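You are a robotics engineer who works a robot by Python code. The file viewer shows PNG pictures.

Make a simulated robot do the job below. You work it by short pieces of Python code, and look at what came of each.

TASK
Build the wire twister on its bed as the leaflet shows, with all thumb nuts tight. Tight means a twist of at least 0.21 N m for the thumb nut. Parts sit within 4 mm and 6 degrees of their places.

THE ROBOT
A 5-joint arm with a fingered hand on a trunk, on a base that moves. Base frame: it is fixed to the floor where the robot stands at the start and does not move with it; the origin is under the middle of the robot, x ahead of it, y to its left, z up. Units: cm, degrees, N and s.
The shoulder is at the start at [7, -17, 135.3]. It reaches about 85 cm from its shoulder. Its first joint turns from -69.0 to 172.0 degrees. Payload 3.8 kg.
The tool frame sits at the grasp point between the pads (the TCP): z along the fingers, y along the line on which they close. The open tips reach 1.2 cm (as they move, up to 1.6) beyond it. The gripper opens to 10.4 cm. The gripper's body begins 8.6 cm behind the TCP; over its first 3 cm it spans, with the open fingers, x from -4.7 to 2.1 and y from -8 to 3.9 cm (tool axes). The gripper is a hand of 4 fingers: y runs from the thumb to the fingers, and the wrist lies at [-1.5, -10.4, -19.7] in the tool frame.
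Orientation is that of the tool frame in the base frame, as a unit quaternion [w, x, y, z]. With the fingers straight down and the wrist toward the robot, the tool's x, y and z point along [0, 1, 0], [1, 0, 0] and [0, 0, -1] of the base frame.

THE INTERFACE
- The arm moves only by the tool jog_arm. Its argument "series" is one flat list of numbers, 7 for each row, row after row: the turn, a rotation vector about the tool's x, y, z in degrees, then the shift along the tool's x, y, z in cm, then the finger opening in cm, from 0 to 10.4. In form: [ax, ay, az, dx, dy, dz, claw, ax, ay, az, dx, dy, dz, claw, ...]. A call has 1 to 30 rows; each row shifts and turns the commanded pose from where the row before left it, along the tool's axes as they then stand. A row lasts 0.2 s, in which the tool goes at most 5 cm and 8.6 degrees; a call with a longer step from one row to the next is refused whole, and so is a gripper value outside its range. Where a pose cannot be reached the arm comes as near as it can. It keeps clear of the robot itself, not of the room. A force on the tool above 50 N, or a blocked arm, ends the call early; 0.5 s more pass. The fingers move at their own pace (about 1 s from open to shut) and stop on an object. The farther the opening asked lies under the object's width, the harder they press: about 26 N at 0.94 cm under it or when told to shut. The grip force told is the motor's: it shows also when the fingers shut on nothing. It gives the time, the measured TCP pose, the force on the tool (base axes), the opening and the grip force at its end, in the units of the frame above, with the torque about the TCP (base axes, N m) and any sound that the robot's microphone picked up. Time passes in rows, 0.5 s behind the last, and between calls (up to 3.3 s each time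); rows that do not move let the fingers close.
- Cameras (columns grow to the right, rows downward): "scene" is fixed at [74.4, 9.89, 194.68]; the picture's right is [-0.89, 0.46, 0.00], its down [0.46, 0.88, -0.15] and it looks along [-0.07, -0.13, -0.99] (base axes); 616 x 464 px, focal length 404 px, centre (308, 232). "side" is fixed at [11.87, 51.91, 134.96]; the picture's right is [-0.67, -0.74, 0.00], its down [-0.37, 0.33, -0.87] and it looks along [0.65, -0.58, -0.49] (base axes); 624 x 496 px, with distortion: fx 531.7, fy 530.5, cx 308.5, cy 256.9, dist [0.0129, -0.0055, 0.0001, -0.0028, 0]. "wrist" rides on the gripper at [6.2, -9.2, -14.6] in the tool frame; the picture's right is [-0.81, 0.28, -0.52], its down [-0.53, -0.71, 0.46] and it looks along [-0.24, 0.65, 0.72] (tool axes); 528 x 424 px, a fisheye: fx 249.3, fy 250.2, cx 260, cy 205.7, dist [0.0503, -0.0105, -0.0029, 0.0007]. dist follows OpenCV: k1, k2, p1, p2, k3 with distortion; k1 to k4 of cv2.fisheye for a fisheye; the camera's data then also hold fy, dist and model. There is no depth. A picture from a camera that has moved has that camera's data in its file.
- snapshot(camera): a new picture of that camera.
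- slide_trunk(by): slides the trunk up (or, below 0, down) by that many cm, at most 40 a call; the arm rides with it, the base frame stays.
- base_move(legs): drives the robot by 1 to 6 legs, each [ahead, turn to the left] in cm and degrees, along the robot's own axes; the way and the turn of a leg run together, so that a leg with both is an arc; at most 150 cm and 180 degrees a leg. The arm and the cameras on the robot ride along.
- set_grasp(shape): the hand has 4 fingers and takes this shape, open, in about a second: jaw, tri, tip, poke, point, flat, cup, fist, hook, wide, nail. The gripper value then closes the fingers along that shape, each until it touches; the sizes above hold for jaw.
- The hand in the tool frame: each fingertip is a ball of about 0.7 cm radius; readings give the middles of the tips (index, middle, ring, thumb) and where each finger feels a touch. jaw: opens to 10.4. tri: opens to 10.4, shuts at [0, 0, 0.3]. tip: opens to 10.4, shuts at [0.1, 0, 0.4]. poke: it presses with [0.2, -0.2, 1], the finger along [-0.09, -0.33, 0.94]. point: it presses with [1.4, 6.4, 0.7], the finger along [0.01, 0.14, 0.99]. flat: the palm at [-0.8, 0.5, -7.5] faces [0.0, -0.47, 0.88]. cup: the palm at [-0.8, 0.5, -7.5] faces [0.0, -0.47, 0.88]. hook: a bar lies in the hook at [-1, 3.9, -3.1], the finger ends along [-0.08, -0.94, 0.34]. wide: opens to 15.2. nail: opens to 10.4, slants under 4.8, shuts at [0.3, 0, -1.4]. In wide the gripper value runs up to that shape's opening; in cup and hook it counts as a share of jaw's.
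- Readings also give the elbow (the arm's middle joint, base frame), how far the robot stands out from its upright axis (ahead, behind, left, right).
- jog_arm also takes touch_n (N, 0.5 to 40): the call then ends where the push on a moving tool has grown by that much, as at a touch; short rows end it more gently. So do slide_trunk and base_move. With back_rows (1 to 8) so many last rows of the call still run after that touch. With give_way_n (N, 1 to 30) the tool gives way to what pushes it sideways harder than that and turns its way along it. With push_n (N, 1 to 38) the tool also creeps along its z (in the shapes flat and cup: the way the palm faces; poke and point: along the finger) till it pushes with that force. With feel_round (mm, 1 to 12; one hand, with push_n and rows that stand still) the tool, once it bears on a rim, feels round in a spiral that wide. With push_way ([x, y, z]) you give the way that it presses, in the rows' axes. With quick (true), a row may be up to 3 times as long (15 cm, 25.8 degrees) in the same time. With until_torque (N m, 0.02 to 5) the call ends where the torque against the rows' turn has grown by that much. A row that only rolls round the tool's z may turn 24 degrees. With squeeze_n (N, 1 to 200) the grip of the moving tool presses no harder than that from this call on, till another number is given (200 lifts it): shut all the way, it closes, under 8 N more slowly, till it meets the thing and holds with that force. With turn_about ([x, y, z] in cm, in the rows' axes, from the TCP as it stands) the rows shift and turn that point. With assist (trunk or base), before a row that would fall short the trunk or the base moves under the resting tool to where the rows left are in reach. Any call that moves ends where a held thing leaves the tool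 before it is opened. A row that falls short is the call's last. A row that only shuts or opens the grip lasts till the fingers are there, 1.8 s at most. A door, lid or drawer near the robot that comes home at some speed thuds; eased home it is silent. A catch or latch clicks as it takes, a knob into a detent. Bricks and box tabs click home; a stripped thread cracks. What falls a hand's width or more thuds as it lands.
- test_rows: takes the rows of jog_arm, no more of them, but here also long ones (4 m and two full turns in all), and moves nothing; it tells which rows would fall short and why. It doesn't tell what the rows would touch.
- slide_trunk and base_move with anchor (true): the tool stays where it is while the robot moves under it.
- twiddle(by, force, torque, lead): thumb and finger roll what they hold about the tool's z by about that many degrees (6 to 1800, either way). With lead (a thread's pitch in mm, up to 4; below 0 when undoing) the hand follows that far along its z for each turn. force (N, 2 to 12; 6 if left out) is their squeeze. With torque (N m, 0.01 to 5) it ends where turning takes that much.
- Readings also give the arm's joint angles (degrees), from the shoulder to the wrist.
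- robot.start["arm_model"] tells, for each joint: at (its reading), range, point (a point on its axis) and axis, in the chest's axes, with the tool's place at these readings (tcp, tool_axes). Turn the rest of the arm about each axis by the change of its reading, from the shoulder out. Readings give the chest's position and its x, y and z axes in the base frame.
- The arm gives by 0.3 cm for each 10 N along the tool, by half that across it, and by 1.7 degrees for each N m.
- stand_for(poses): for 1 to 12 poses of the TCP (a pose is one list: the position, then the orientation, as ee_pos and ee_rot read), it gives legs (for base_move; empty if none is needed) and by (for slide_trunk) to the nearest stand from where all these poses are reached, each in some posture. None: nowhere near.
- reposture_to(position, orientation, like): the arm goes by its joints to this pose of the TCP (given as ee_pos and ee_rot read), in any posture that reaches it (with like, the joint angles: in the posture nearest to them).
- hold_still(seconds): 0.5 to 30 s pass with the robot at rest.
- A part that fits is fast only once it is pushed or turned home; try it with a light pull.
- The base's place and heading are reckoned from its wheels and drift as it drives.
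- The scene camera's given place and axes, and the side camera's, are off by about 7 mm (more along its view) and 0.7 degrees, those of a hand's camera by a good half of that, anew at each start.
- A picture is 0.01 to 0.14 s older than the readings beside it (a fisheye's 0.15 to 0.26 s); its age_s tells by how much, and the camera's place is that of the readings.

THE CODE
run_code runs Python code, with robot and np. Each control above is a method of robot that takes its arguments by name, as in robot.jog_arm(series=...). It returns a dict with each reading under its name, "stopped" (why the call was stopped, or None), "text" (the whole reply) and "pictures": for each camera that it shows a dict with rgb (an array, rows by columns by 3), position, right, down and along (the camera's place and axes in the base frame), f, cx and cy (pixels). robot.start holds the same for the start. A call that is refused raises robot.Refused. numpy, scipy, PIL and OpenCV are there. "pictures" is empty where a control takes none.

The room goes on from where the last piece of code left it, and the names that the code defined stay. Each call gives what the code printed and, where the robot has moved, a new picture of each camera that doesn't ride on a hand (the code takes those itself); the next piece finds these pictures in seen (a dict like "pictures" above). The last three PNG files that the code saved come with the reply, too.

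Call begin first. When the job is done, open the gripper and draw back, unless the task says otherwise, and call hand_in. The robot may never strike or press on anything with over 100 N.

Request:
begin()

```text
The code runs in /workdir/runs/start0.
time_s: 0.0
ee_pos: [50.17, -31.97, 102.75]
ee_rot: [0.0, 0.708, 0.706, 0.0]
wrist_force: [-0.4, 0.7, -0.1]
torque: [0.01, 0.0, -0.03]
finger_gap: 10.37
grip_force: 0.0
shape: jaw
fingertips: [[0.62, 5.76, 0.28], [-1.08, 5.93, 0.43], [-2.85, 5.95, 0.01], [0.03, -5.94, 0.2]]
joint angles: [-52.9, 138.2, 0.0, 114.9, 0.0, -24.9, 138.2]
elbow: [29.09, -39.75, 148.17]
trunk travel left (down, up): [-80.6, 13.4]
robot x, y, heading: [0.12, 0.3, 0.1]
stands out: [57.8, 27.2, 30.9, 47.1]
chest position: [0.01, -0.16, 135.32]
chest axes: [[1.0, 0.0, -0.0001], [0.0, 1.0, 0.0002], [0.0001, -0.0002, 1.0]]
at 0 s; pictures: scene, side
```

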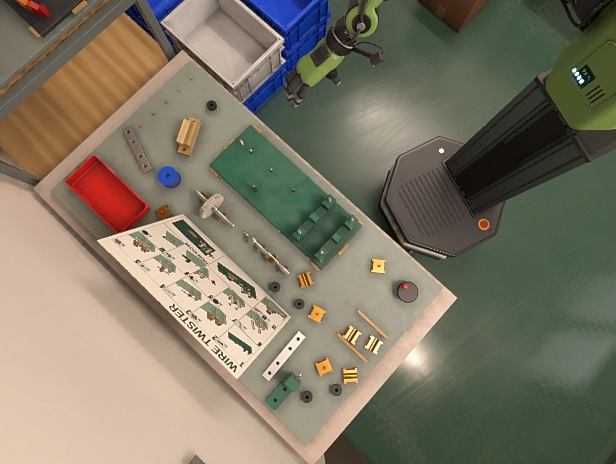

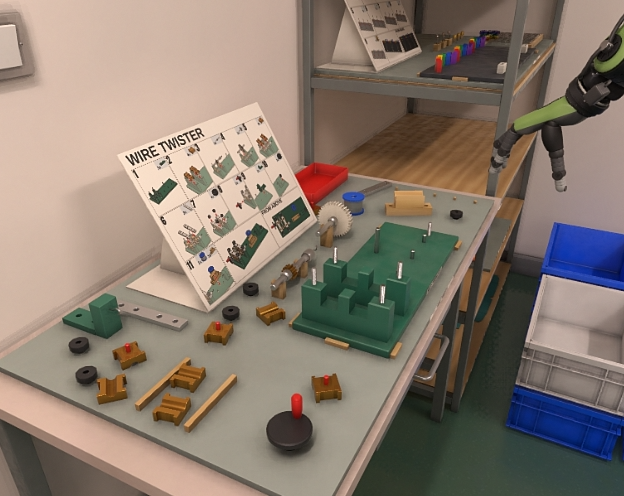

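```python
import os, time
print(os.getcwd())
s=robot.start
for k,v in s.items():
    if k!='pictures': print(k, v)
for k,p in s['pictures'].items():
    print(k,{a:(b if a!='rgb' else b.shape) for a,b in p.items()})
print([m for m in dir(robot) if not m.startswith('_')])
from PIL import Image
import cv2
def save(a,name,scale=1,box=None):
    if box is not None:
        a=a[box[1]:box[3],box[0]:box[2]]
    if scale!=1:
        a=cv2.resize(a,None,fx=scale,fy=scale,interpolation=cv2.INTER_CUBIC)
    Image.fromarray(a).save(name)
save(s['pictures']['scene']['rgb'],'a.png',3,(20,30,470,464))
save(s['pictures']['side']['rgb'],'b.png',5,(110,90,330,320))
w=robot.snapshot(camera='wrist')
print(w.keys())
p=w['pictures']['wrist']
print({a:(b if a!='rgb' else b.shape) for a,b in p.items()})
save(p['rgb'],'c.png',2)
```

```text
/workdir/runs/start0
stopped None
text time_s: 0.0
ee_pos: [50.17, -31.97, 102.75]
ee_rot: [0.0, 0.708, 0.706, 0.0]
wrist_force: [-0.4, 0.7, -0.1]
torque: [0.01, 0.0, -0.03]
finger_gap: 10.37
grip_force: 0.0
shape: jaw
fingertips: [[0.62, 5.76, 0.28], [-1.08, 5.93, 0.43], [-2.85, 5.95, 0.01], [0.03, -5.94, 0.2]]
joint angles: [-52.9, 138.2, 0.0, 114.9, 0.0, -24.9, 138.2]
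elbow: [29.09, -39.75, 148.17]
trunk travel left (down, up): [-80.6, 13.4]
robot x, y, heading: [0.12, 0.3, 0.1]
stands out: [57.8, 27.2, 30.9, 47.1]
chest position: [0.01, -0.16, 135.32]
chest axes: [[1.0, 0.0, -0.0001], [0.0, 1.0, 0.0002], [0.0001, -0.0002, 1.0]]
time_s 0.0
ee_pos [50.17, -31.97, 102.75]
ee_rot [0.0, 0.708, 0.706, 0.0]
wrist_force [-0.4, 0.7, -0.1]
torque [0.01, 0.0, -0.03]
finger_gap 10.37
grip_force 0.0
shape jaw
fingertips [[0.62, 5.76, 0.28], [-1.08, 5.93, 0.43], [-2.85, 5.95, 0.01], [0.03, -5.94, 0.2]]
joint angles [-52.9, 138.2, 0.0, 114.9, 0.0, -24.9, 138.2]
elbow [29.09, -39.75, 148.17]
trunk travel left (down, up) [-80.6, 13.4]
robot x, y, heading [0.12, 0.3, 0.1]
stands out [57.8, 27.2, 30.9, 47.1]
chest position [0.01, -0.16, 135.32]
chest axes [[1.0, 0.0, -0.0001], [0.0, 1.0, 0.0002], [0.0001, -0.0002, 1.0]]
arm_model {'at': [-52.91, 138.19, 0.0, 114.93, 0.0, -24.87, 138.16], 'range': [[-66.0, 170.0], [-23.0, 147.0], [0.0, 0.0], [2.0, 144.0], [0.0, 0.0], [-115.0, 115.0], [-172.0, 172.0]], 'point': [[6.99, -10.01, 0.01], [6.99, -16.93, 0.01], [13.05, -23.72, 4.59], [28.97, -39.56, 12.92], [34.01, -38.8, 4.85], [39.72, -33.39, -12.75], [43.03, -33.39, -17.14]], 'axis': [[0.0, -1.0, 0.0002], [-0.6032, 0.0002, 0.7976], [0.0, 0.0, 0.0], [0.5317, 0.7454, 0.4019], [0.0, 0.0, 0.0], [0.5317, 0.7454, 0.4019], [0.6025, 0.0006, -0.7981]], 'slides': [False, False, False, False, False, False, False], 'tcp': [50.18, -31.88, -32.47], 'tool_axes': [[-0.0008, 1.0, 0.0001], [1.0, 0.0008, 0.0009], [0.0009, 0.0001, -1.0]]}
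scene {'position': array([ 74.4 ,   9.89, 194.68]), 'right': array([-0.8871,  0.4615,  0.    ]), 'down': array([ 0.4561,  0.8768, -0.1519]), 'along': array([-0.0701, -0.1348, -0.9884]), 'f': 404.5, 'cx': 308.0, 'cy': 232.0, 'age_s': 0.091, 'rgb': (464, 616, 3)}
wrist {'position': array([ 40.88, -25.71, 117.42]), 'right': array([ 0.2743, -0.8111,  0.5166]), 'down': array([-0.7122, -0.5323, -0.4576]), 'along': array([ 0.6461, -0.2424, -0.7237]), 'f': 249.3, 'cx': 260.0, 'cy': 205.7, 'fy': 250.2, 'dist': array([ 0.0503, -0.0105, -0.0029,  0.0007]), 'model': 'fisheye', 'age_s': 0.237, 'rgb': (424, 528, 3)}
side {'position': array([ 11.87,  51.91, 134.96]), 'right': array([-0.6699, -0.7424,  0.    ]), 'down': array([-0.3668,  0.331 , -0.8694]), 'along': array([ 0.6455, -0.5825, -0.4941]), 'f': 531.7, 'cx': 308.5, 'cy': 256.9, 'fy': 530.5, 'dist': array([ 0.0129, -0.0055,  0.0001, -0.0028,  0.    ]), 'model': 'radial', 'age_s': 0.09, 'rgb': (496, 624, 3)}
['Refused', 'start']
dict_keys(['stopped', 'text', 'taken', 'pictures'])
{'position': array([ 40.88, -25.71, 117.42]), 'right': array([ 0.2743, -0.8111,  0.5166]), 'down': array([-0.7122, -0.5323, -0.4576]), 'along': array([ 0.6461, -0.2424, -0.7237]), 'f': 249.3, 'cx': 260.0, 'cy': 205.7, 'fy': 250.2, 'dist': array([ 0.0503, -0.0105, -0.0029,  0.0007]), 'model': 'fisheye', 'age_s': 0.237, 'rgb': (424, 528, 3)}
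at 0 s; pictures: a.png, b.png, c.png
```

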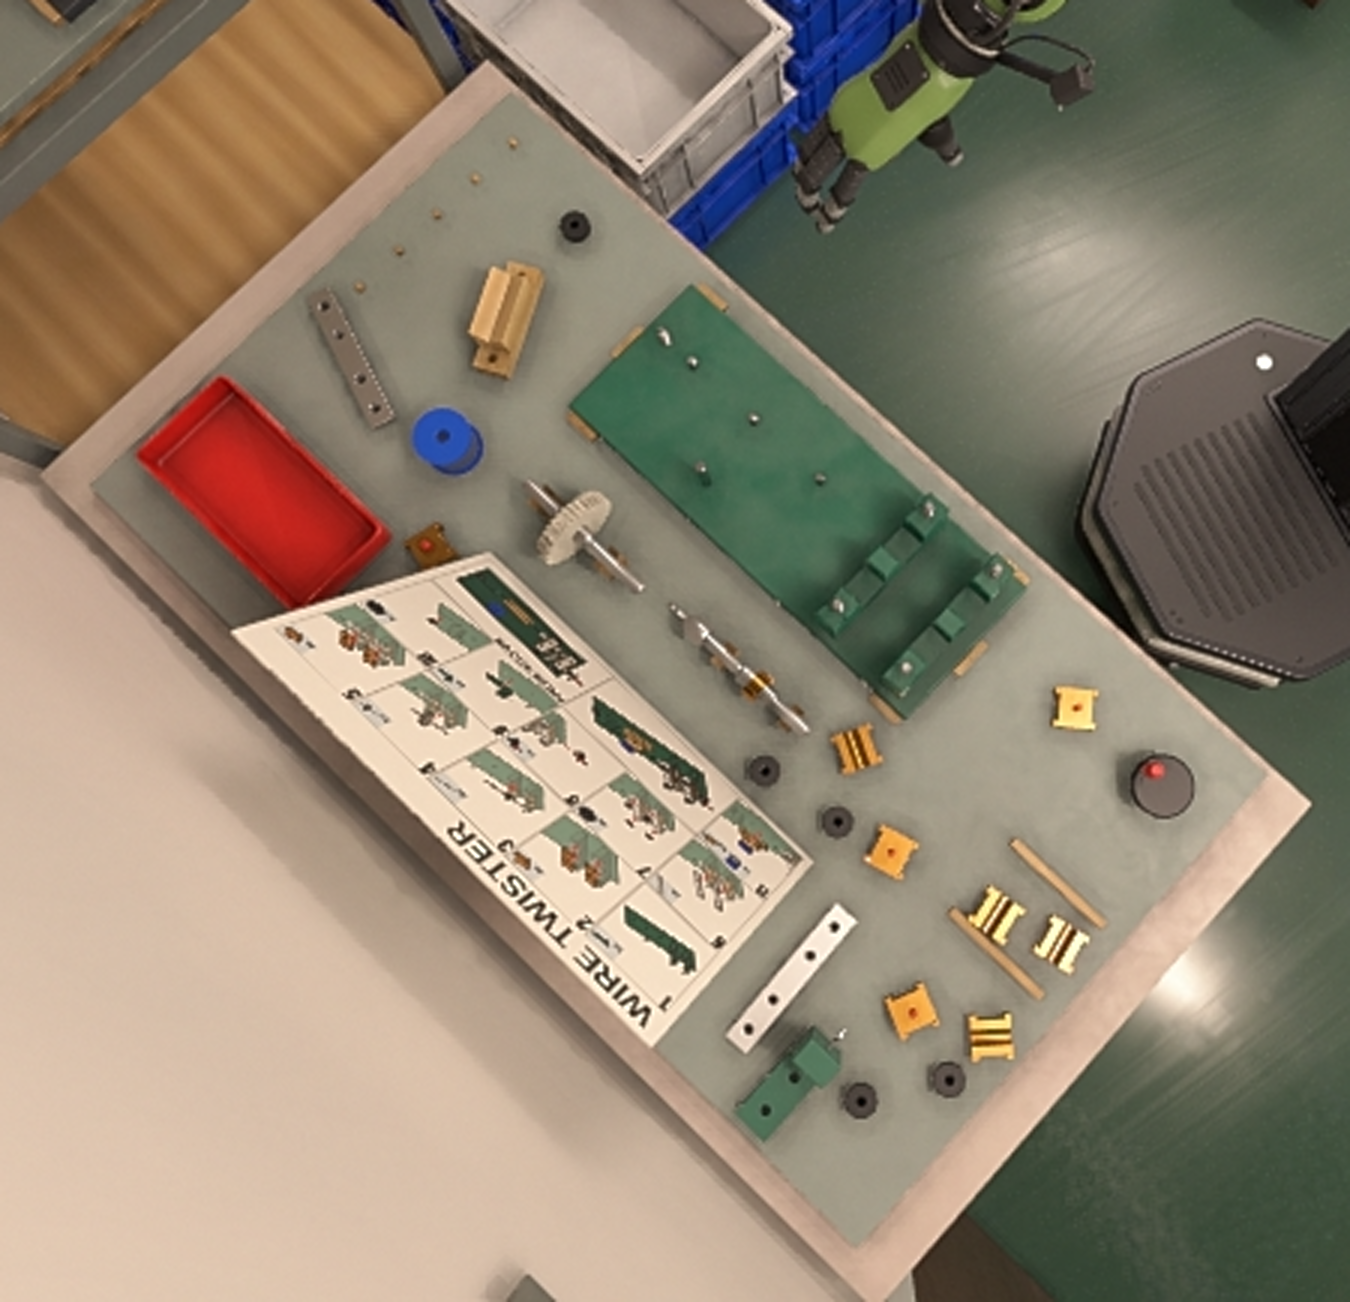

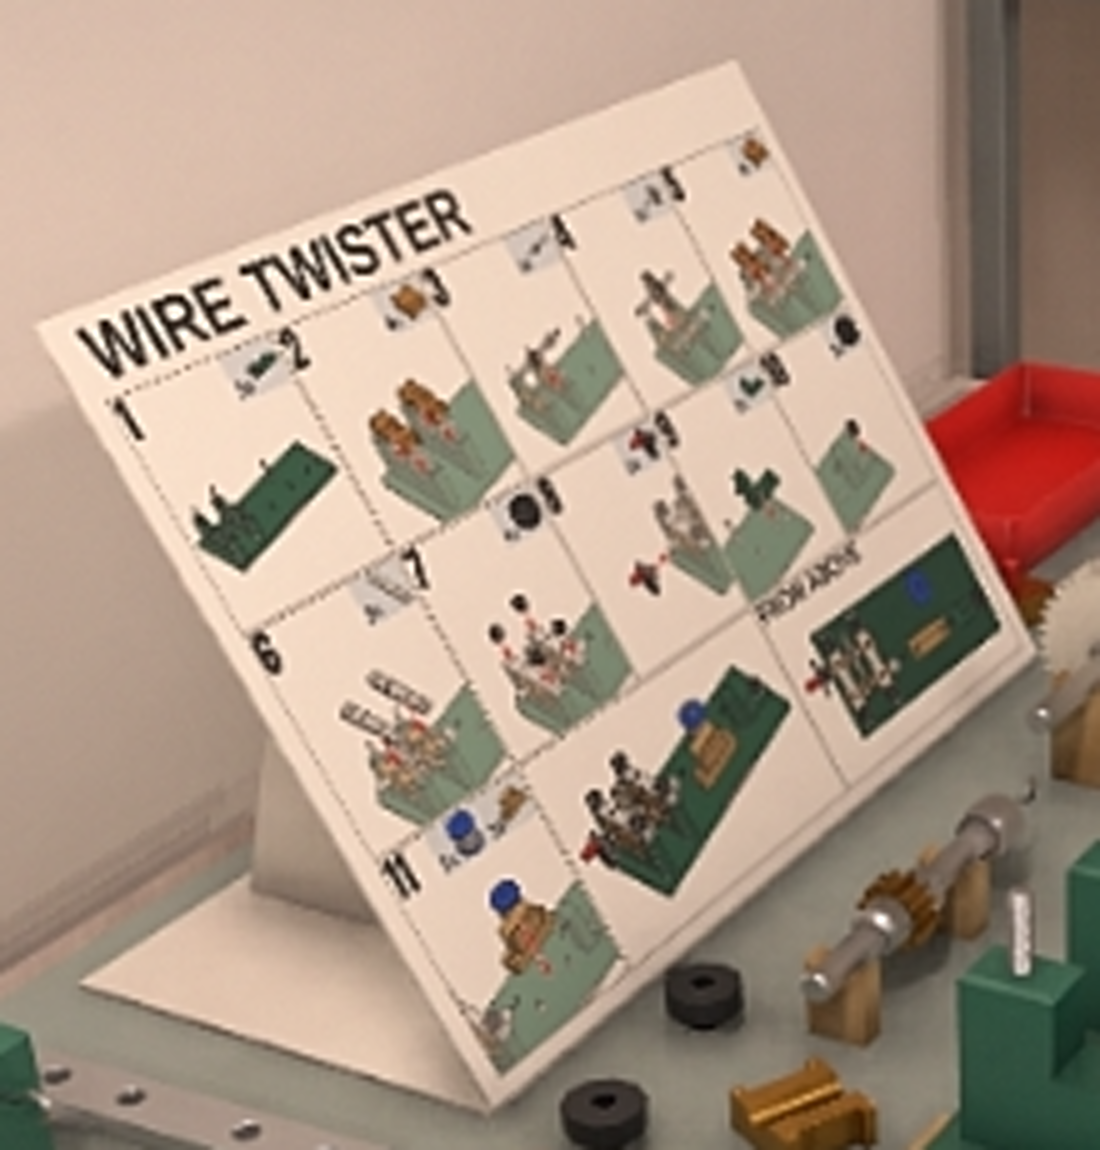

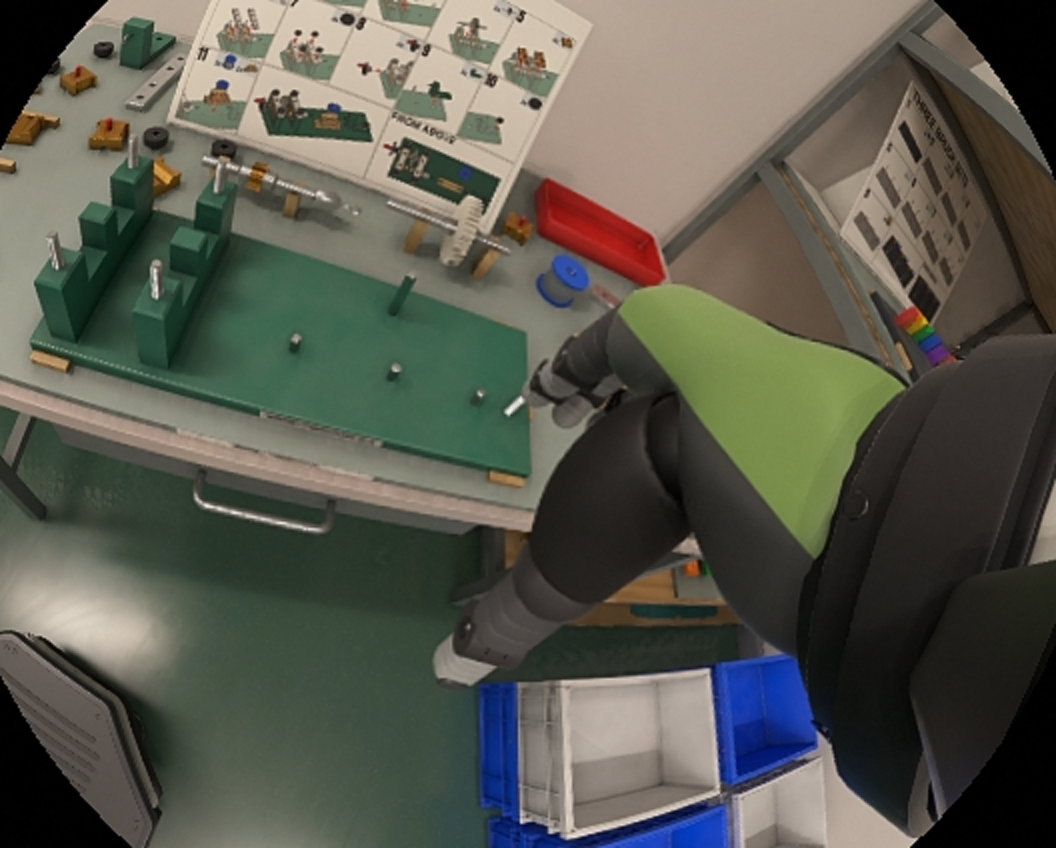

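```python
lib = r'''
import numpy as np, cv2, time
from PIL import Image, ImageDraw
from scipy.spatial.transform import Rotation as Rot
from scipy.optimize import least_squares
np.set_printoptions(precision=2, suppress=True, linewidth=160)
def save(a,name,scale=1,box=None):
    if box is not None:
        a=a[box[1]:box[3],box[0]:box[2]]
    if scale!=1:
        a=cv2.resize(a,None,fx=scale,fy=scale,interpolation=cv2.INTER_CUBIC)
    Image.fromarray(a).save(name)
def camR(p):
    R=np.array([p['right'],p['down'],p['along']],float).T
    U,_,Vt=np.linalg.svd(R); return U@Vt
def proj(p,X):
    X=np.atleast_2d(np.array(X,float)); c=(X-np.array(p['position']))@camR(p)
    fx=p['f']; fy=p.get('fy',fx); m=p.get('model')
    if m=='fisheye':
        k=p['dist']; r=np.hypot(c[:,0],c[:,1])+1e-12; th=np.arctan2(r,c[:,2])
        td=th*(1+k[0]*th**2+k[1]*th**4+k[2]*th**6+k[3]*th**8)
        x=td*c[:,0]/r; y=td*c[:,1]/r
    else:
        x=c[:,0]/c[:,2]; y=c[:,1]/c[:,2]
        if m=='radial':
            k1,k2,p1,p2,k3=p['dist']; r2=x*x+y*y; d=1+k1*r2+k2*r2**2+k3*r2**3
            x,y=x*d+2*p1*x*y+p2*(r2+2*x*x), y*d+p1*(r2+2*y*y)+2*p2*x*y
    return np.stack([fx*x+p['cx'],fy*y+p['cy']],1)
def rayc(p,uv):
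    uv=np.atleast_2d(np.array(uv,float)); fx=p['f']; fy=p.get('fy',fx); m=p.get('model')
    x=(uv[:,0]-p['cx'])/fx; y=(uv[:,1]-p['cy'])/fy
    if m=='fisheye':
        k=p['dist']; td=np.hypot(x,y)+1e-12; th=td.copy()
        for _ in range(20): th=td/(1+k[0]*th**2+k[1]*th**4+k[2]*th**6+k[3]*th**8)
        d=np.stack([np.sin(th)*x/td,np.sin(th)*y/td,np.cos(th)],1)
    else:
        if m=='radial':
            k1,k2,p1,p2,k3=p['dist']; x0,y0=x.copy(),y.copy()
            for _ in range(10):
                r2=x*x+y*y; dd=1+k1*r2+k2*r2**2+k3*r2**3
                x,y=(x0-2*p1*x*y-p2*(r2+2*x*x))/dd,(y0-p1*(r2+2*y*y)-2*p2*x*y)/dd
        d=np.stack([x,y,np.ones_like(x)],1); d/=np.linalg.norm(d,axis=1)[:,None]
    return d
def ray(p,uv): return rayc(p,uv)@camR(p).T
def onz(p,uv,z):
    d=ray(p,uv); o=np.array(p['position']); t=(z-o[2])/d[:,2]; r=o+d*t[:,None]
    return r[0] if len(r)==1 else r
def tri(obs):
    A=np.zeros((3,3)); b=np.zeros(3)
    for p,uv in obs:
        d=ray(p,uv)[0]; M=np.eye(3)-np.outer(d,d); A+=M; b+=M@np.array(p['position'])
    X=np.linalg.solve(A,b)
    return X,[float(np.round(np.linalg.norm(proj(p,X)[0]-uv),1)) for p,uv in obs]
def q2R(q): return Rot.from_quat([q[1],q[2],q[3],q[0]]).as_matrix()
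def R2q(R):
    q=Rot.from_matrix(R).as_quat(); return [float(q[3]),float(q[0]),float(q[1]),float(q[2])]
def warp_plane(p,O,U,V,w,h,res):
    # image of the plane O + u*U + v*V, u in 0..w, v in 0..h (cm), res px per cm
    us=(np.arange(int(w*res))+.5)/res; vs=(np.arange(int(h*res))+.5)/res
    uu,vv=np.meshgrid(us,vs); X=np.array(O)+uu.reshape(-1,1)*np.array(U)+vv.reshape(-1,1)*np.array(V)
    uv=proj(p,X).astype(np.float32)
    return cv2.remap(p['rgb'],uv[:,0].reshape(uu.shape),uv[:,1].reshape(uu.shape),cv2.INTER_CUBIC)
'''
open('lib.py','w').write(lib); exec(lib)
S0=robot.start['pictures']['scene']; D0=robot.start['pictures']['side']; W0=robot.start['pictures']['wrist']
def sc(x,y): return (20+(x+.5)/3-.5,30+(y+.5)/3-.5)
pts={'stud1':(sc(996,568),(384,286),(52/2,235/2)),
'stud2':(sc(929,509),(400,263),(156/2,262/2)),
'stud3':(sc(905,667),(314,270),(134/2,140/2)),
'stud4':(sc(838,606),(336,248),(220/2,163/2)),
'post':(sc(700,467),(378,229),(412/2,275/2)),
'nutR':(sc(575,226),(457,212),None),
'crank':(sc(1155,768),(297,395),None),
'tablecorner':(sc(491,62),(503,198),None),
'leafTL':(sc(655,1046),(117.5,153.5),None),
'leafTR':(sc(232,630),(257,102),(593/2,25/2)),
'leafBL':(sc(812,860),(208.5,310),(168/2,121/2)),
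'leafBR':(sc(490,551),(317,221),None),
}
for k,(a,b,c) in pts.items():
    o=[(S0,a),(D0,b)]
    print(k,tri(o), tri(o+[(W0,c)]) if c else '')
print(onz(S0,[sc(491,62),sc(1310,803),sc(42,477),sc(870,1310)],76))
```

```text
stud1 (array([55.13, -2.27, 90.9 ]), [1.2, 2.0]) (array([54.84, -1.76, 91.55]), [2.6, 2.8, 3.7])
stud2 (array([57.89, -9.54, 90.95]), [0.9, 1.5]) (array([57.67, -9.  , 91.56]), [2.1, 2.6, 3.6])
stud3 (array([66.27,  1.8 , 90.46]), [0.5, 0.9]) (array([65.89,  2.3 , 91.13]), [2.4, 2.1, 3.3])
stud4 (array([68.9 , -5.64, 90.73]), [1.0, 1.5]) (array([68.53, -5.05, 91.39]), [2.5, 2.6, 3.5])
post (array([ 74.18, -23.36,  86.55]), [0.1, 0.1]) (array([ 73.9 , -22.54,  87.35]), [2.3, 2.3, 3.6])
nutR (array([ 74.33, -52.77,  81.24]), [0.4, 0.5]) 
crank (array([50.35, 19.54, 86.07]), [1.1, 2.4]) 
tablecorner (array([ 74.31, -74.61,  78.62]), [0.5, 0.6]) 
leafTL (array([ 95.4 ,  18.57, 106.54]), [0.1, 0.1]) 
leafTR (array([110.58, -21.95, 105.84]), [1.8, 1.7]) (array([109.55, -20.73, 107.06]), [5.0, 4.0, 3.6])
leafBL (array([81.57, 13.02, 79.84]), [0.1, 0.1]) (array([80.98, 13.5 , 80.83]), [2.6, 2.4, 2.7])
leafBR (array([ 96.09, -27.24,  79.3 ]), [1.0, 1.2]) 
[[ 74.2  -76.63  76.  ]
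 [ 36.7   30.52  76.  ]
 [133.33 -56.24  76.  ]
 [ 95.4   51.25  76.  ]]
at 0 s; pictures: none, as the robot has not moved
```

```python
lib2=r'''
AM=robot.start['arm_model']; JI=[0,1,3,5,6]
_at=np.array(AM['at'])[JI]; _pt=np.array(AM['point'])[JI]; _ax=np.array(AM['axis'])[JI]; _ax/=np.linalg.norm(_ax,axis=1)[:,None]
_rg=np.array(AM['range'])[JI]; _tcp=np.array(AM['tcp']); _R0=np.array(AM['tool_axes']).T
def rodr(a,t):
    K=np.array([[0,-a[2],a[1]],[a[2],0,-a[0]],[-a[1],a[0],0]]); return np.eye(3)+np.sin(t)*K+(1-np.cos(t))*K@K
def fk(q,full=False):
    R=np.eye(3); t=np.zeros(3); P=[]
    for i in range(5):
        P.append(R@_pt[i]+t)
        Ri=rodr(_ax[i],np.radians(q[i]-_at[i])); ti=_pt[i]-Ri@_pt[i]
        t=R@ti+t; R=R@Ri
    if full: return R@_tcp+t, R@_R0, np.array(P)
    return R@_tcp+t, R@_R0
def Rz(a): return rodr([0,0,1],np.radians(a))
def Rdown(yaw):
    # yaw: heading of the tool's y axis (thumb -> fingers)
    return Rz(yaw)@np.array([[0,1,0],[1,0,0],[0,0,-1.]]).T
'''
open('lib2.py','w').write(lib2); exec(lib2)
print(fk(_at,True))
print(_rg)
def ik6(p,R,q0,h0):
    # p in robot frame; unknown q and chest height
    def f(v):
        pp,RR=fk(v[:5]); return np.r_[pp+[0,0,v[5]]-p, 30*Rot.from_matrix(RR@R.T).as_rotvec()]
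    r=least_squares(f,np.r_[q0,h0],bounds=(np.r_[_rg[:,0],60],np.r_[_rg[:,1],148.7]))
    return r.x,np.linalg.norm(r.fun)
rng=np.random.default_rng(0)
t=time.time()
for pos in [(50,-30,88),(60,-17,88),(60,0,88),(75,-17,88),(45,-17,88)]:
    print(pos)
    for yaw in range(-180,180,30):
        sols=[]
        for k in range(8):
            q0=rng.uniform(_rg[:,0],_rg[:,1]); v,e=ik6(np.array(pos),Rdown(yaw),q0,rng.uniform(90,140))
            if e<0.05 and not any(np.abs(v-s_).max()<2 for s_ in sols): sols.append(v)
        print('  ',yaw,[list(np.round(s_).astype(int).tolist()) for s_ in sols])
print(time.time()-t)
```

```text
(array([ 50.18, -31.88, -32.47]), array([[-0.,  1.,  0.],
       [ 1.,  0.,  0.],
       [ 0.,  0., -1.]]), array([[  6.99, -10.01,   0.01],
       [  6.99, -16.93,   0.01],
       [ 28.97, -39.56,  12.92],
       [ 39.72, -33.39, -12.75],
       [ 43.03, -33.39, -17.14]]))
[[ -66.  170.]
 [ -23.  147.]
 [   2.  144.]
 [-115.  115.]
 [-172.  172.]]
(50, -30, 88)
   -180 [[53, 11, 16, -106, 169, 138]]
   -150 []
   -120 []
   -90 []
   -60 []
   -30 [[6, 20, 109, -83, 34, 130]]
   0 [[-53, 142, 117, -27, 142, 120]]
   30 [[-40, 132, 111, 3, 110, 114]]
   60 [[-19, 141, 91, 56, 102, 91]]
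   90 []
   120 []
   150 []
(60, -17, 88)
   -180 []
   -150 []
   -120 []
   -90 []
   -60 []
   -30 []
   0 [[127, 1, 21, -111, -1, 62]]
   30 []
   60 []
   90 []
   120 []
   150 []
(60, 0, 88)
   -180 []
   -150 []
   -120 []
   -90 []
   -60 []
   -30 []
   0 []
   30 [[48, -18, 97, -111, -20, 106], [35, -18, 95, -97, -24, 116]]
   60 []
   90 []
   120 []
   150 []
(75, -17, 88)
   -180 []
   -150 []
   -120 []
   -90 []
   -60 []
   -30 []
   0 []
   30 []
   60 []
   90 []
   120 []
   150 []
(45, -17, 88)
   -180 []
   -150 []
   -120 []
   -90 []
   -60 []
   -30 []
   0 []
   30 []
   60 []
   90 []
   120 []
   150 []
33.88859415054321
at 0 s; pictures: none, as the robot has not moved
```

```python
def rodrN(a,t):
    K=np.array([[0,-a[2],a[1]],[a[2],0,-a[0]],[-a[1],a[0],0]]); return np.eye(3)+np.sin(t)[:,None,None]*K+(1-np.cos(t))[:,None,None]*(K@K)
def fkN(Q):
    N=len(Q); R=np.tile(np.eye(3),(N,1,1)); t=np.zeros((N,3)); P=[]; Rs=[]
    for i in range(5):
        P.append(R@_pt[i]+t); Rs.append(R)
        Ri=rodrN(_ax[i],np.radians(Q[:,i]-_at[i])); ti=_pt[i]-Ri@_pt[i]
        t=np.einsum('nij,nj->ni',R,ti)+t; R=R@Ri
    return R@_tcp+t,R@_R0,np.stack(P,1),Rs
a6t=_R0.T@_ax[4]; print(a6t, _R0.T@(_pt[3]-_tcp))
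def sample_down(N,dn=np.array([0,0,1.])):
    # dn: world-down direction in tool axes
    Q=rng.uniform(_rg[:,0],_rg[:,1],(N,5)); Q[:,3]=_at[3]; Q[:,4]=_at[4]
    _,R,P,Rs=fkN(Q); n=Rs[3]@_ax[3]; a=Rs[4]@_ax[4]; b=np.cross(n,a)
    A=-a[:,2]; B=-b[:,2]; c=a6t@dn; r=np.hypot(A,B); ok=r>abs(c)
    out=[]
    for sg in (1,-1):
        q=Q[ok].copy(); th=np.arctan2(B[ok],A[ok])+sg*np.arccos(c/r[ok]); q[:,3]=(_at[3]+np.degrees(th)+180)%360-180
        _,R2,_,Rs2=fkN(q); a2=Rs2[4]@_ax[4]; z=R2@dn; tg=np.array([0,0,-1.])
        zp=z-a2*np.sum(z*a2,1)[:,None]; tp=tg-a2*(a2@tg)[:,None]
        ang=np.arctan2(np.sum(np.cross(zp,tp)*a2,1),np.sum(zp*tp,1)); q[:,4]=(_at[4]+np.degrees(ang)+180)%360-180
        m=(q>_rg[:,0]).all(1)&(q<_rg[:,1]).all(1); out.append(q[m])
    q=np.concatenate(out); p,R,P,_=fkN(q); return q,p,R,P
q,p,R,P=sample_down(1500000)
yaw=np.degrees(np.arctan2(R[:,1,1],R[:,0,1])); print(len(q),np.abs(R[:,2,2]+1).max())
m=(p[:,2]>-62)&(p[:,2]<25)&(P[:,2,2]>p[:,2]+12)
SQ,SP,SY,SE=q[m],p[m],yaw[m],P[m,2]
try:
    import matplotlib; print('mpl',matplotlib.__version__)
except Exception as e: print(e)
def plotmap(yaws,name,SP=SP,SY=SY):
    ims=[]
    for y0 in yaws:
        im=np.full((400,400,3),255,np.uint8); mm=np.abs((SY-y0+180)%360-180)<2
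        pp=SP[mm]; col=cv2.applyColorMap(np.clip((pp[:,2]+62)/87*255,0,255).astype(np.uint8)[:,None],cv2.COLORMAP_JET)[:,0,::-1]
        for g in range(-100,101,20):
            cv2.line(im,(int(180-g*2.4),0),(int(180-g*2.4),399),(220,220,220),1); cv2.line(im,(0,int(260-g*2.4)),(399,int(260-g*2.4)),(220,220,220),1)
        for (x,y,z),c in zip(pp,col): cv2.circle(im,(int(150-y*2.4+30),int(260-x*2.4)),1,tuple(int(v) for v in c),-1)
        cv2.circle(im,(180,260),int(29*2.4),(0,0,0),1); cv2.putText(im,'yaw %d'%y0,(5,15),0,.5,(0,0,0),1); ims.append(im)
    Image.fromarray(np.vstack([np.hstack(ims[i:i+4]) for i in range(0,len(ims),4)])).save(name)
plotmap(range(-180,180,30),'a.png')
```

```text
[0.  0.6 0.8] [ -1.5  -10.44 -19.73]
925536 4.099999169060453e-07
No module named 'matplotlib'
at 0 s; pictures: a.png
```

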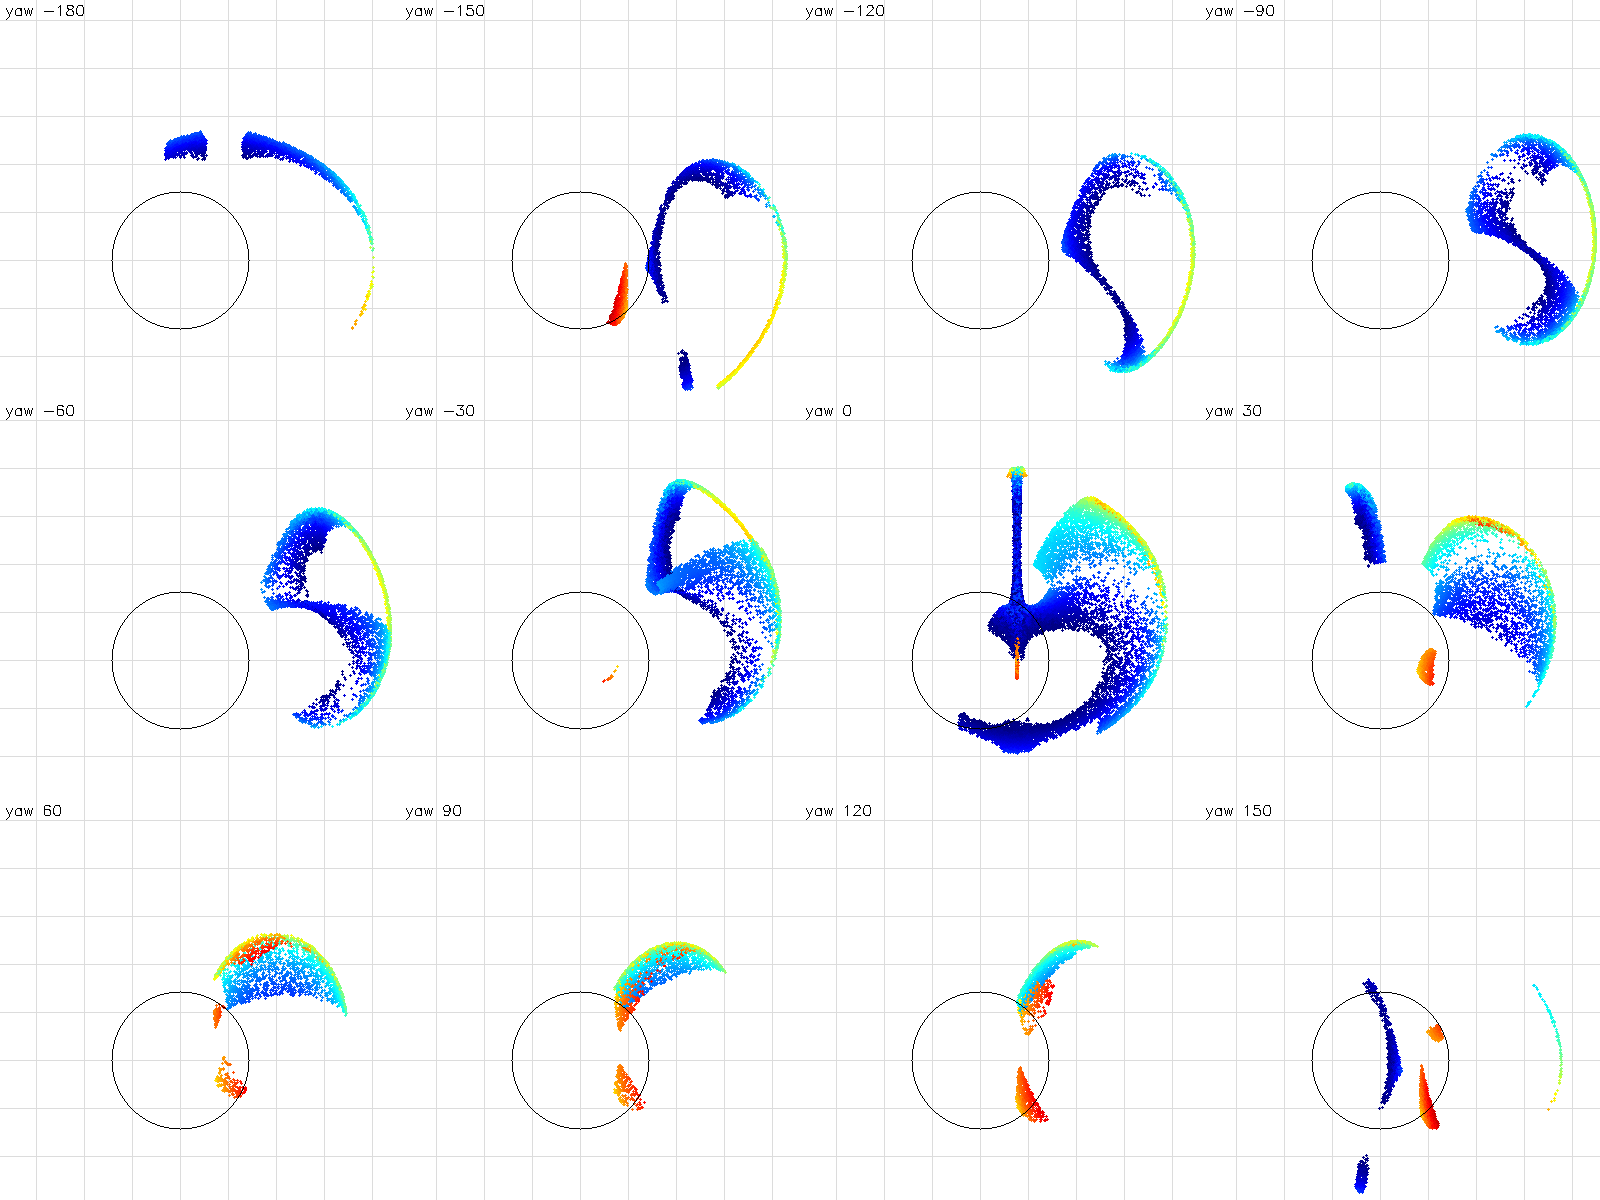

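```python
c=onz(S0,[sc(491,62),sc(1310,803),sc(42,477),sc(870,1310)],79.5); print(c)
ev=c[1]-c[0]; ev/=np.linalg.norm(ev); eu=np.array([ev[1],-ev[0],0]); print('heading',np.degrees(np.arctan2(eu[1],eu[0])), 'edge dist',c[0]@eu, 'v ends',c[0]@ev,c[1]@ev,'depth',(c[2]-c[0])@eu)
im=warp_plane(S0,eu*110+ev*20+[0,0,80],-ev,-eu,120,70,12)
im=np.ascontiguousarray(im)
for v in range(20,-101,-10):
    cv2.putText(im,str(v),(int((20-v)*12),12),0,.45,(0,0,255),1); cv2.line(im,(int((20-v)*12),0),(int((20-v)*12),20),(0,0,255),1)
for u in range(110,39,-10):
    cv2.putText(im,str(u),(0,int((110-u)*12)),0,.45,(0,0,255),1); cv2.line(im,(0,int((110-u)*12)),(20,int((110-u)*12)),(0,0,255),1)
save(im,'a.png')
save(S0['rgb'],'b.png',3,(300,0,616,330))
save(D0['rgb'],'c.png',2)
for z in (20,30):
    print(z,onz(S0,[(440,136),(398,156),(383,197),(403,236),(448,256),(494,237),(505,196),(484,225),(441,150)],z))
print('box',onz(S0,[(252,112),(284,90),(330,20)],0),onz(S0,[(234,88),(282,40)],45))
```

```text
[[ 74.21 -74.08  79.5 ]
 [ 37.81  29.91  79.5 ]
 [131.59 -54.29  79.5 ]
 [ 94.78  50.03  79.5 ]]
heading 19.28788663783351 edge dist 45.571751819776864 v ends -94.432319641804 15.742341136317386 depth 60.69964726329481
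20 [[-11.42 -25.38  20.  ]
 [ 10.12 -25.93  20.  ]
 [ 25.31 -12.51  20.  ]
 [ 26.06   6.76  20.  ]
 [ 13.09  23.37  20.  ]
 [ -8.93  25.46  20.  ]
 [-22.85  12.03  20.  ]
 [ -7.82  18.9   20.  ]
 [ -8.46 -19.44  20.  ]]
30 [[ -6.5  -23.36  30.  ]
 [ 13.8  -23.88  30.  ]
 [ 28.12 -11.23  30.  ]
 [ 28.83   6.94  30.  ]
 [ 16.6   22.6   30.  ]
 [ -4.16  24.57  30.  ]
 [-17.28  11.91  30.  ]
 [ -3.11  18.38  30.  ]
 [ -3.72 -17.76  30.  ]]
box [[  57.35  -84.8     0.  ]
 [  37.42  -87.96    0.  ]
 [  -2.17 -112.05    0.  ]] [[ 63.15 -75.24  45.  ]
 [ 36.89 -84.96  45.  ]]
at 0 s; pictures: a.png, b.png, c.png
```

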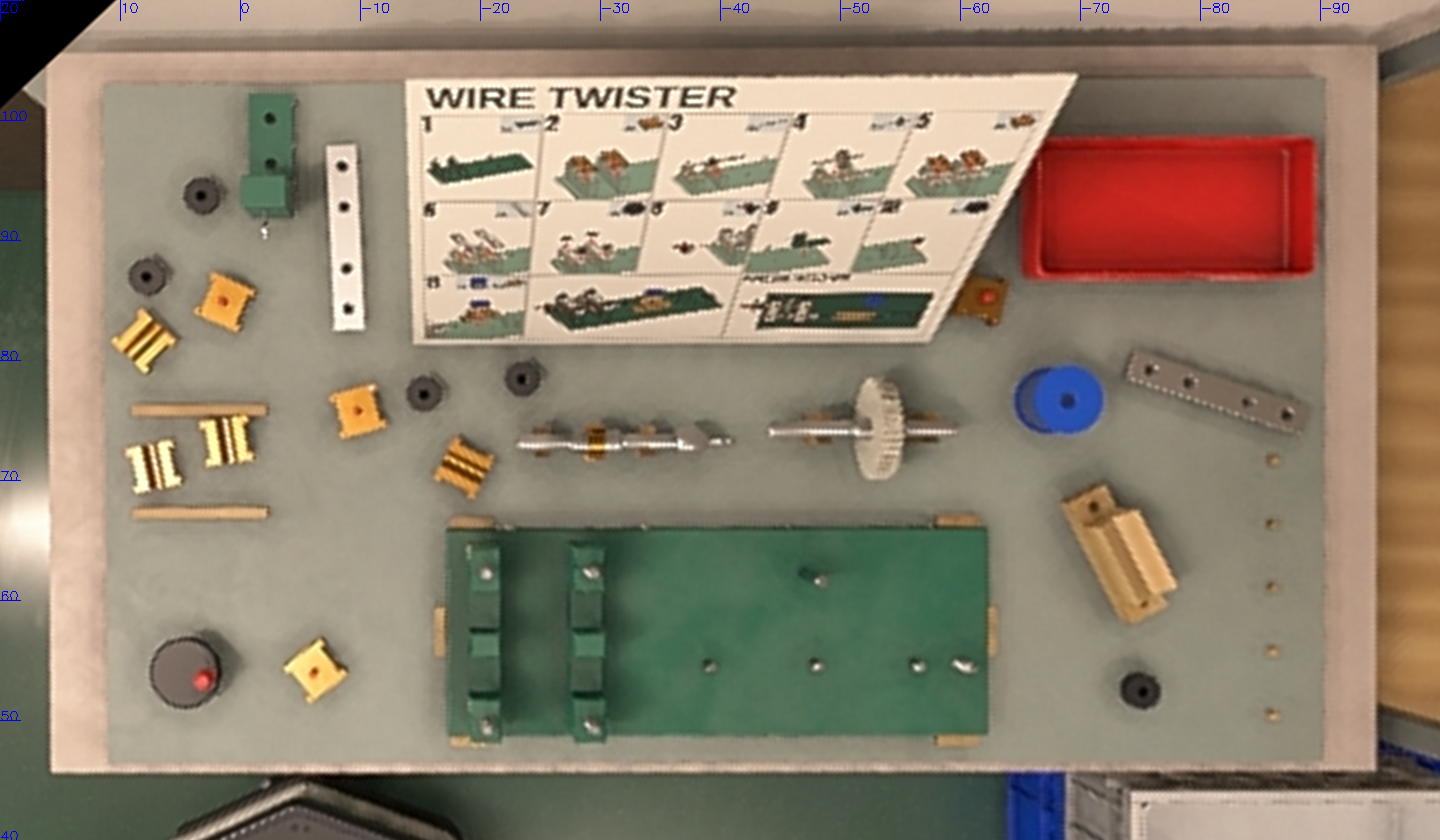

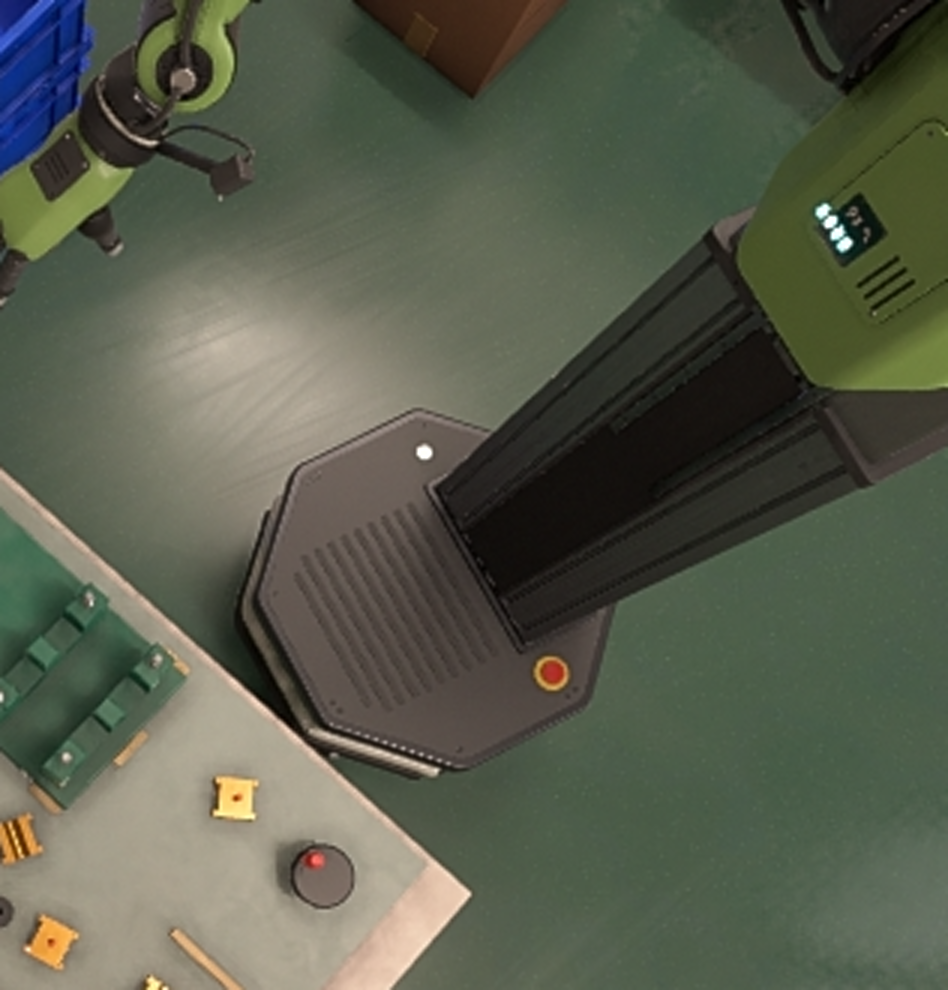

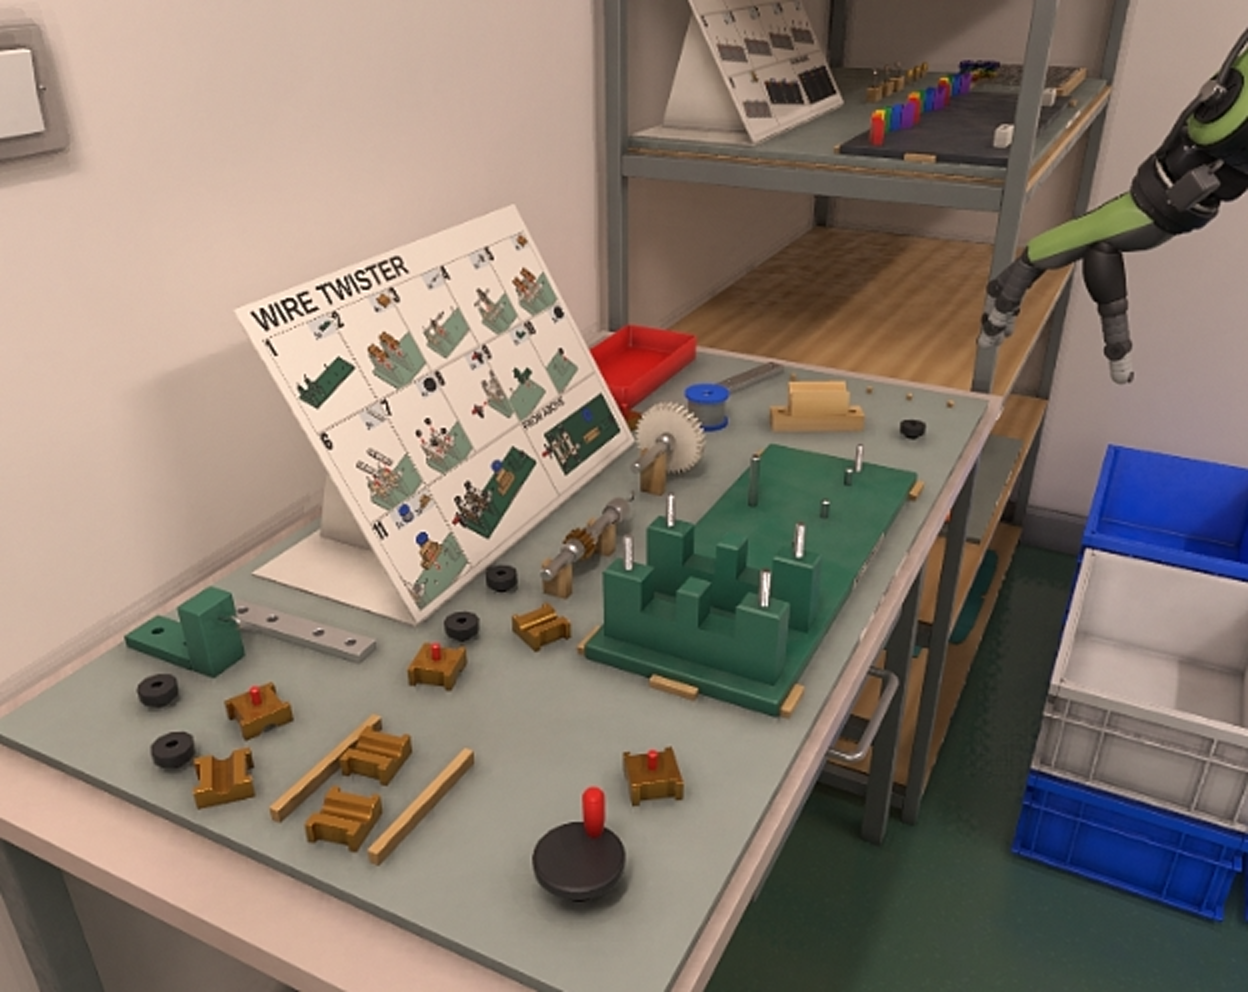

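```python
for name,row in [('down2',[0,0,0,0,0,2,10.4]),('up5',[0,0,0,0,0,-5,10.4]),('up10',[0,0,0,0,0,-5,10.4]*2),('up20',[0,0,0,0,0,-5,10.4]*4),('fwd5',[0,0,0,0,5,0,10.4]),('back15',[0,0,0,0,-5,0,10.4]*3),('right10',[0,0,0,-5,0,0,10.4]*2),('left5',[0,0,0,5,0,0,10.4]),('yaw8',[0,0,-8,0,0,0,10.4]),('yaw24',[0,0,-8,0,0,0,10.4]*3)]:
    r=robot.test_rows(series=row); print(name,{k:v for k,v in r.items() if k not in('pictures',)})
def uv_(X): X=np.atleast_2d(X); return np.c_[X@eu,X@ev,X[:,2]]
print('whitebox corner',uv_(tri([(S0,sc(640,165)),(D0,(1052/2,688/2))])[0]),tri([(S0,sc(640,165)),(D0,(1052/2,688/2))])[1])
print('bluebox floor',uv_(onz(D0,(1018/2,855/2),0)),uv_(onz(D0,(1222/2,918/2),0)))
print('carton',uv_(onz(S0,(458,32),0)))
print('leg floor',uv_(onz(D0,(875/2,843/2),0)),uv_(onz(D0,(912/2,822/2),0)))
save(W0['rgb'],'a.png',4,(0,150,300,424))
```

```text
ps at the last pose, as now bent (base frame)': [[56.0, -31.3, 100.6], [56.1, -33.0, 100.5], [56.1, -34.7, 100.9], [44.3, -31.9, 100.6]]}
up5 {'stopped': None, 'text': "would fall short: row 1 (row 1: the arm can't take that pose from this posture; short by 4.8 cm and 0.0 degrees; the last pose is in reach with the trunk moved by 5.0 cm; with assist the robot looks for a place from which the rows are in reach)\nfingertips at the last pose, as now bent (base frame): [[56.0, -31.3, 107.6], [56.1, -33.0, 107.5], [56.1, -34.7, 107.9], [44.3, -31.9, 107.6]]", 'would fall short': "row 1 (row 1: the arm can't take that pose from this posture; short by 4.8 cm and 0.0 degrees; the last pose is in reach with the trunk moved by 5.0 cm; with assist the robot looks for a place from which the rows are in reach)", 'fingertips at the last pose, as now bent (base frame)': [[56.0, -31.3, 107.6], [56.1, -33.0, 107.5], [56.1, -34.7,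 107.9], [44.3, -31.9, 107.6]]}
up10 {'stopped': None, 'text': "would fall short: row 1, 2 (row 1: the arm can't take that pose from this posture; short by 4.8 cm and 0.0 degrees; the last pose is in reach with the trunk moved by 10.0 cm; with assist the robot looks for a place from which the rows are in reach)\nfingertips at the last pose, as now bent (base frame): [[56.0, -31.3, 112.6], [56.1, -33.0, 112.5], [56.1, -34.7, 112.9], [44.3, -31.9, 112.6]]", 'would fall short': "row 1, 2 (row 1: the arm can't take that pose from this posture; short by 4.8 cm and 0.0 degrees; the last pose is in reach with the trunk moved by 10.0 cm; with assist the robot looks for a place from which the rows are in reach)", 'fingertips at the last pose, as now bent (base frame)': [[56.0, -31.3, 112.6], [56.1, -33.0, 112.5], [56.1, -34.7, 112.9], [44.3, -31.9, 112.6]]}
up20 {'stopped': None, 'text': "would fall short: row 1, 2, 3, 4 (row 1: the arm can't take that pose from this posture; short by 4.8 cm and 0.0 degrees; no clear posture reaches the last pose from here; with assist the robot looks for a place from which the rows are in reach)\nfingertips at the last pose, as now bent (base frame): [[56.0, -31.3, 122.6], [56.1, -33.0, 122.5], [56.1, -34.7, 122.9], [44.3, -31.9, 122.6]]", 'would fall short': "row 1, 2, 3, 4 (row 1: the arm can't take that pose from this posture; short by 4.8 cm and 0.0 degrees; no clear posture reaches the last pose from here; with assist the robot looks for a place from which the rows are in reach)", 'fingertips at the last pose, as now bent (base frame)': [[56.0, -31.3, 122.6], [56.1, -33.0, 122.5], [56.1, -34.7, 122.9], [44.3, -31.9, 122.6]]}
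fwd5 {'stopped': None, 'text': "would fall short: row 1 (row 1: the arm can't take that pose from this posture; short by 4.1 cm and 0.0 degrees; no clear posture reaches the last pose from here; it does with the tool turned by [-21.0, -21.0, 0.0] degrees about the base axes; with assist the robot looks for a place from which the rows are in reach)\nfingertips at the last pose, as now bent (base frame): [[61.0, -31.3, 102.6], [61.1, -33.0, 102.5], [61.1, -34.7, 102.9], [49.3, -31.9, 102.6]]", 'would fall short': "row 1 (row 1: the arm can't take that pose from this posture; short by 4.1 cm and 0.0 degrees; no clear posture reaches the last pose from here; it does with the tool turned by [-21.0, -21.0, 0.0] degrees about the base axes; with assist the robot looks for a place from which the rows are in reach)", 'fingertips at the last pose, as now bent (base frame)': [[61.0, -31.3, 102.6], [61.1, -33.0, 102.5], [61.1, -34.7, 102.9], [49.3, -31.9, 102.6]]}
back15 {'stopped': None, 'text': "would fall short: row 1, 2, 3 (row 1: the arm can't take that pose from this posture; short by 4.1 cm and 0.0 degrees; no clear posture reaches the last pose from here; with assist the robot looks for a place from which the rows are in reach)\nfingertips at the last pose, as now bent (base frame): [[41.0, -31.3, 102.5], [41.1, -33.0, 102.4], [41.1, -34.7, 102.8], [29.3, -31.9, 102.6]]", 'would fall short': "row 1, 2, 3 (row 1: the arm can't take that pose from this posture; short by 4.1 cm and 0.0 degrees; no clear posture reaches the last pose from here; with assist the robot looks for a place from which the rows are in reach)", 'fingertips at the last pose, as now bent (base frame)': [[41.0, -31.3, 102.5], [41.1, -33.0, 102.4], [41.1, -34.7, 102.8], [29.3, -31.9, 102.6]]}
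right10 {'stopped': None, 'text': "would fall short: row 1, 2 (row 1: the arm can't take that pose from this posture; short by 3.1 cm and 0.0 degrees; no clear posture reaches the last pose from here; with assist the robot looks for a place from which the rows are in reach)\nfingertips at the last pose, as now bent (base frame): [[56.0, -41.3, 102.6], [56.1, -43.0, 102.4], [56.1, -44.7, 102.8], [44.3, -41.9, 102.6]]", 'would fall short': "row 1, 2 (row 1: the arm can't take that pose from this posture; short by 3.1 cm and 0.0 degrees; no clear posture reaches the last pose from here; with assist the robot looks for a place from which the rows are in reach)", 'fingertips at the last pose, as now bent (base frame)': [[56.0, -41.3, 102.6], [56.1, -43.0, 102.4], [56.1, -44.7, 102.8], [44.3, -41.9, 102.6]]}
left5 {'stopped': None, 'text': 'would fall short: row 1 (row 1: joint 2 at its end (1 is at the shoulder); short by 2.1 cm and 1.0 degrees; no clear posture reaches the last pose from here; with assist the robot looks for a place from which the rows are in reach)\nfingertips at the last pose, as now bent (base frame): [[56.0, -26.3, 102.6], [56.1, -28.0, 102.5], [56.1, -29.7, 102.9], [44.3, -26.9, 102.6]]', 'would fall short': 'row 1 (row 1: joint 2 at its end (1 is at the shoulder); short by 2.1 cm and 1.0 degrees; no clear posture reaches the last pose from here; with assist the robot looks for a place from which the rows are in reach)', 'fingertips at the last pose, as now bent (base frame)': [[56.0, -26.3, 102.6], [56.1, -28.0, 102.5], [56.1, -29.7, 102.9], [44.3, -26.9, 102.6]]}
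yaw8 {'stopped': None, 'text': "would fall short: row 1 (row 1: the arm can't take that pose from this posture; short by 0.1 cm and 7.0 degrees; no clear posture reaches the last pose from here; it does with the tool turned by [-30.0, -4.0, 0.0] degrees about the base axes; with assist the robot looks for a place from which the rows are in reach)\nfingertips at the last pose, as now bent (base frame): [[55.8, -30.5, 102.6], [56.2, -32.2, 102.5], [56.4, -33.9, 102.9], [44.3, -32.7, 102.6]]", 'would fall short': "row 1 (row 1: the arm can't take that pose from this posture; short by 0.1 cm and 7.0 degrees; no clear posture reaches the last pose from here; it does with the tool turned by [-30.0, -4.0, 0.0] degrees about the base axes; with assist the robot looks for a place from which the rows are in reach)", 'fingertips at the last pose, as now bent (base frame)': [[55.8, -30.5, 102.6], [56.2, -32.2, 102.5], [56.4, -33.9, 102.9], [44.3, -32.7, 102.6]]}
yaw24 {'stopped': None, 'text': "would fall short: row 1, 2, 3 (row 1: the arm can't take that pose from this posture; short by 0.1 cm and 7.0 degrees; no clear posture reaches the last pose from here; with assist the robot looks for a place from which the rows are in reach)\nfingertips at the last pose, as now bent (base frame): [[55.2, -29.0, 102.6], [56.0, -30.5, 102.5], [56.7, -32.1, 102.9], [44.8, -34.3, 102.6]]", 'would fall short': "row 1, 2, 3 (row 1: the arm can't take that pose from this posture; short by 0.1 cm and 7.0 degrees; no clear posture reaches the last pose from here; with assist the robot looks for a place from which the rows are in reach)", 'fingertips at the last pose, as now bent (base frame)': [[55.2, -29.0, 102.6], [56.0, -30.5, 102.5], [56.7, -32.1, 102.9], [44.8, -34.3, 102.6]]}
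whitebox corner [[  30.91 -100.08   31.2 ]] [1.3, 1.8]
bluebox floor [[ 30.   -95.33   0.  ]] [[  0.07 -97.47   0.  ]]
carton [[-80.15 -51.17   0.  ]]
leg floor [[ 51.36 -86.58   0.  ]] [[ 47.21 -94.18   0.  ]]
at 0 s; pictures: scene, side, a.png
```

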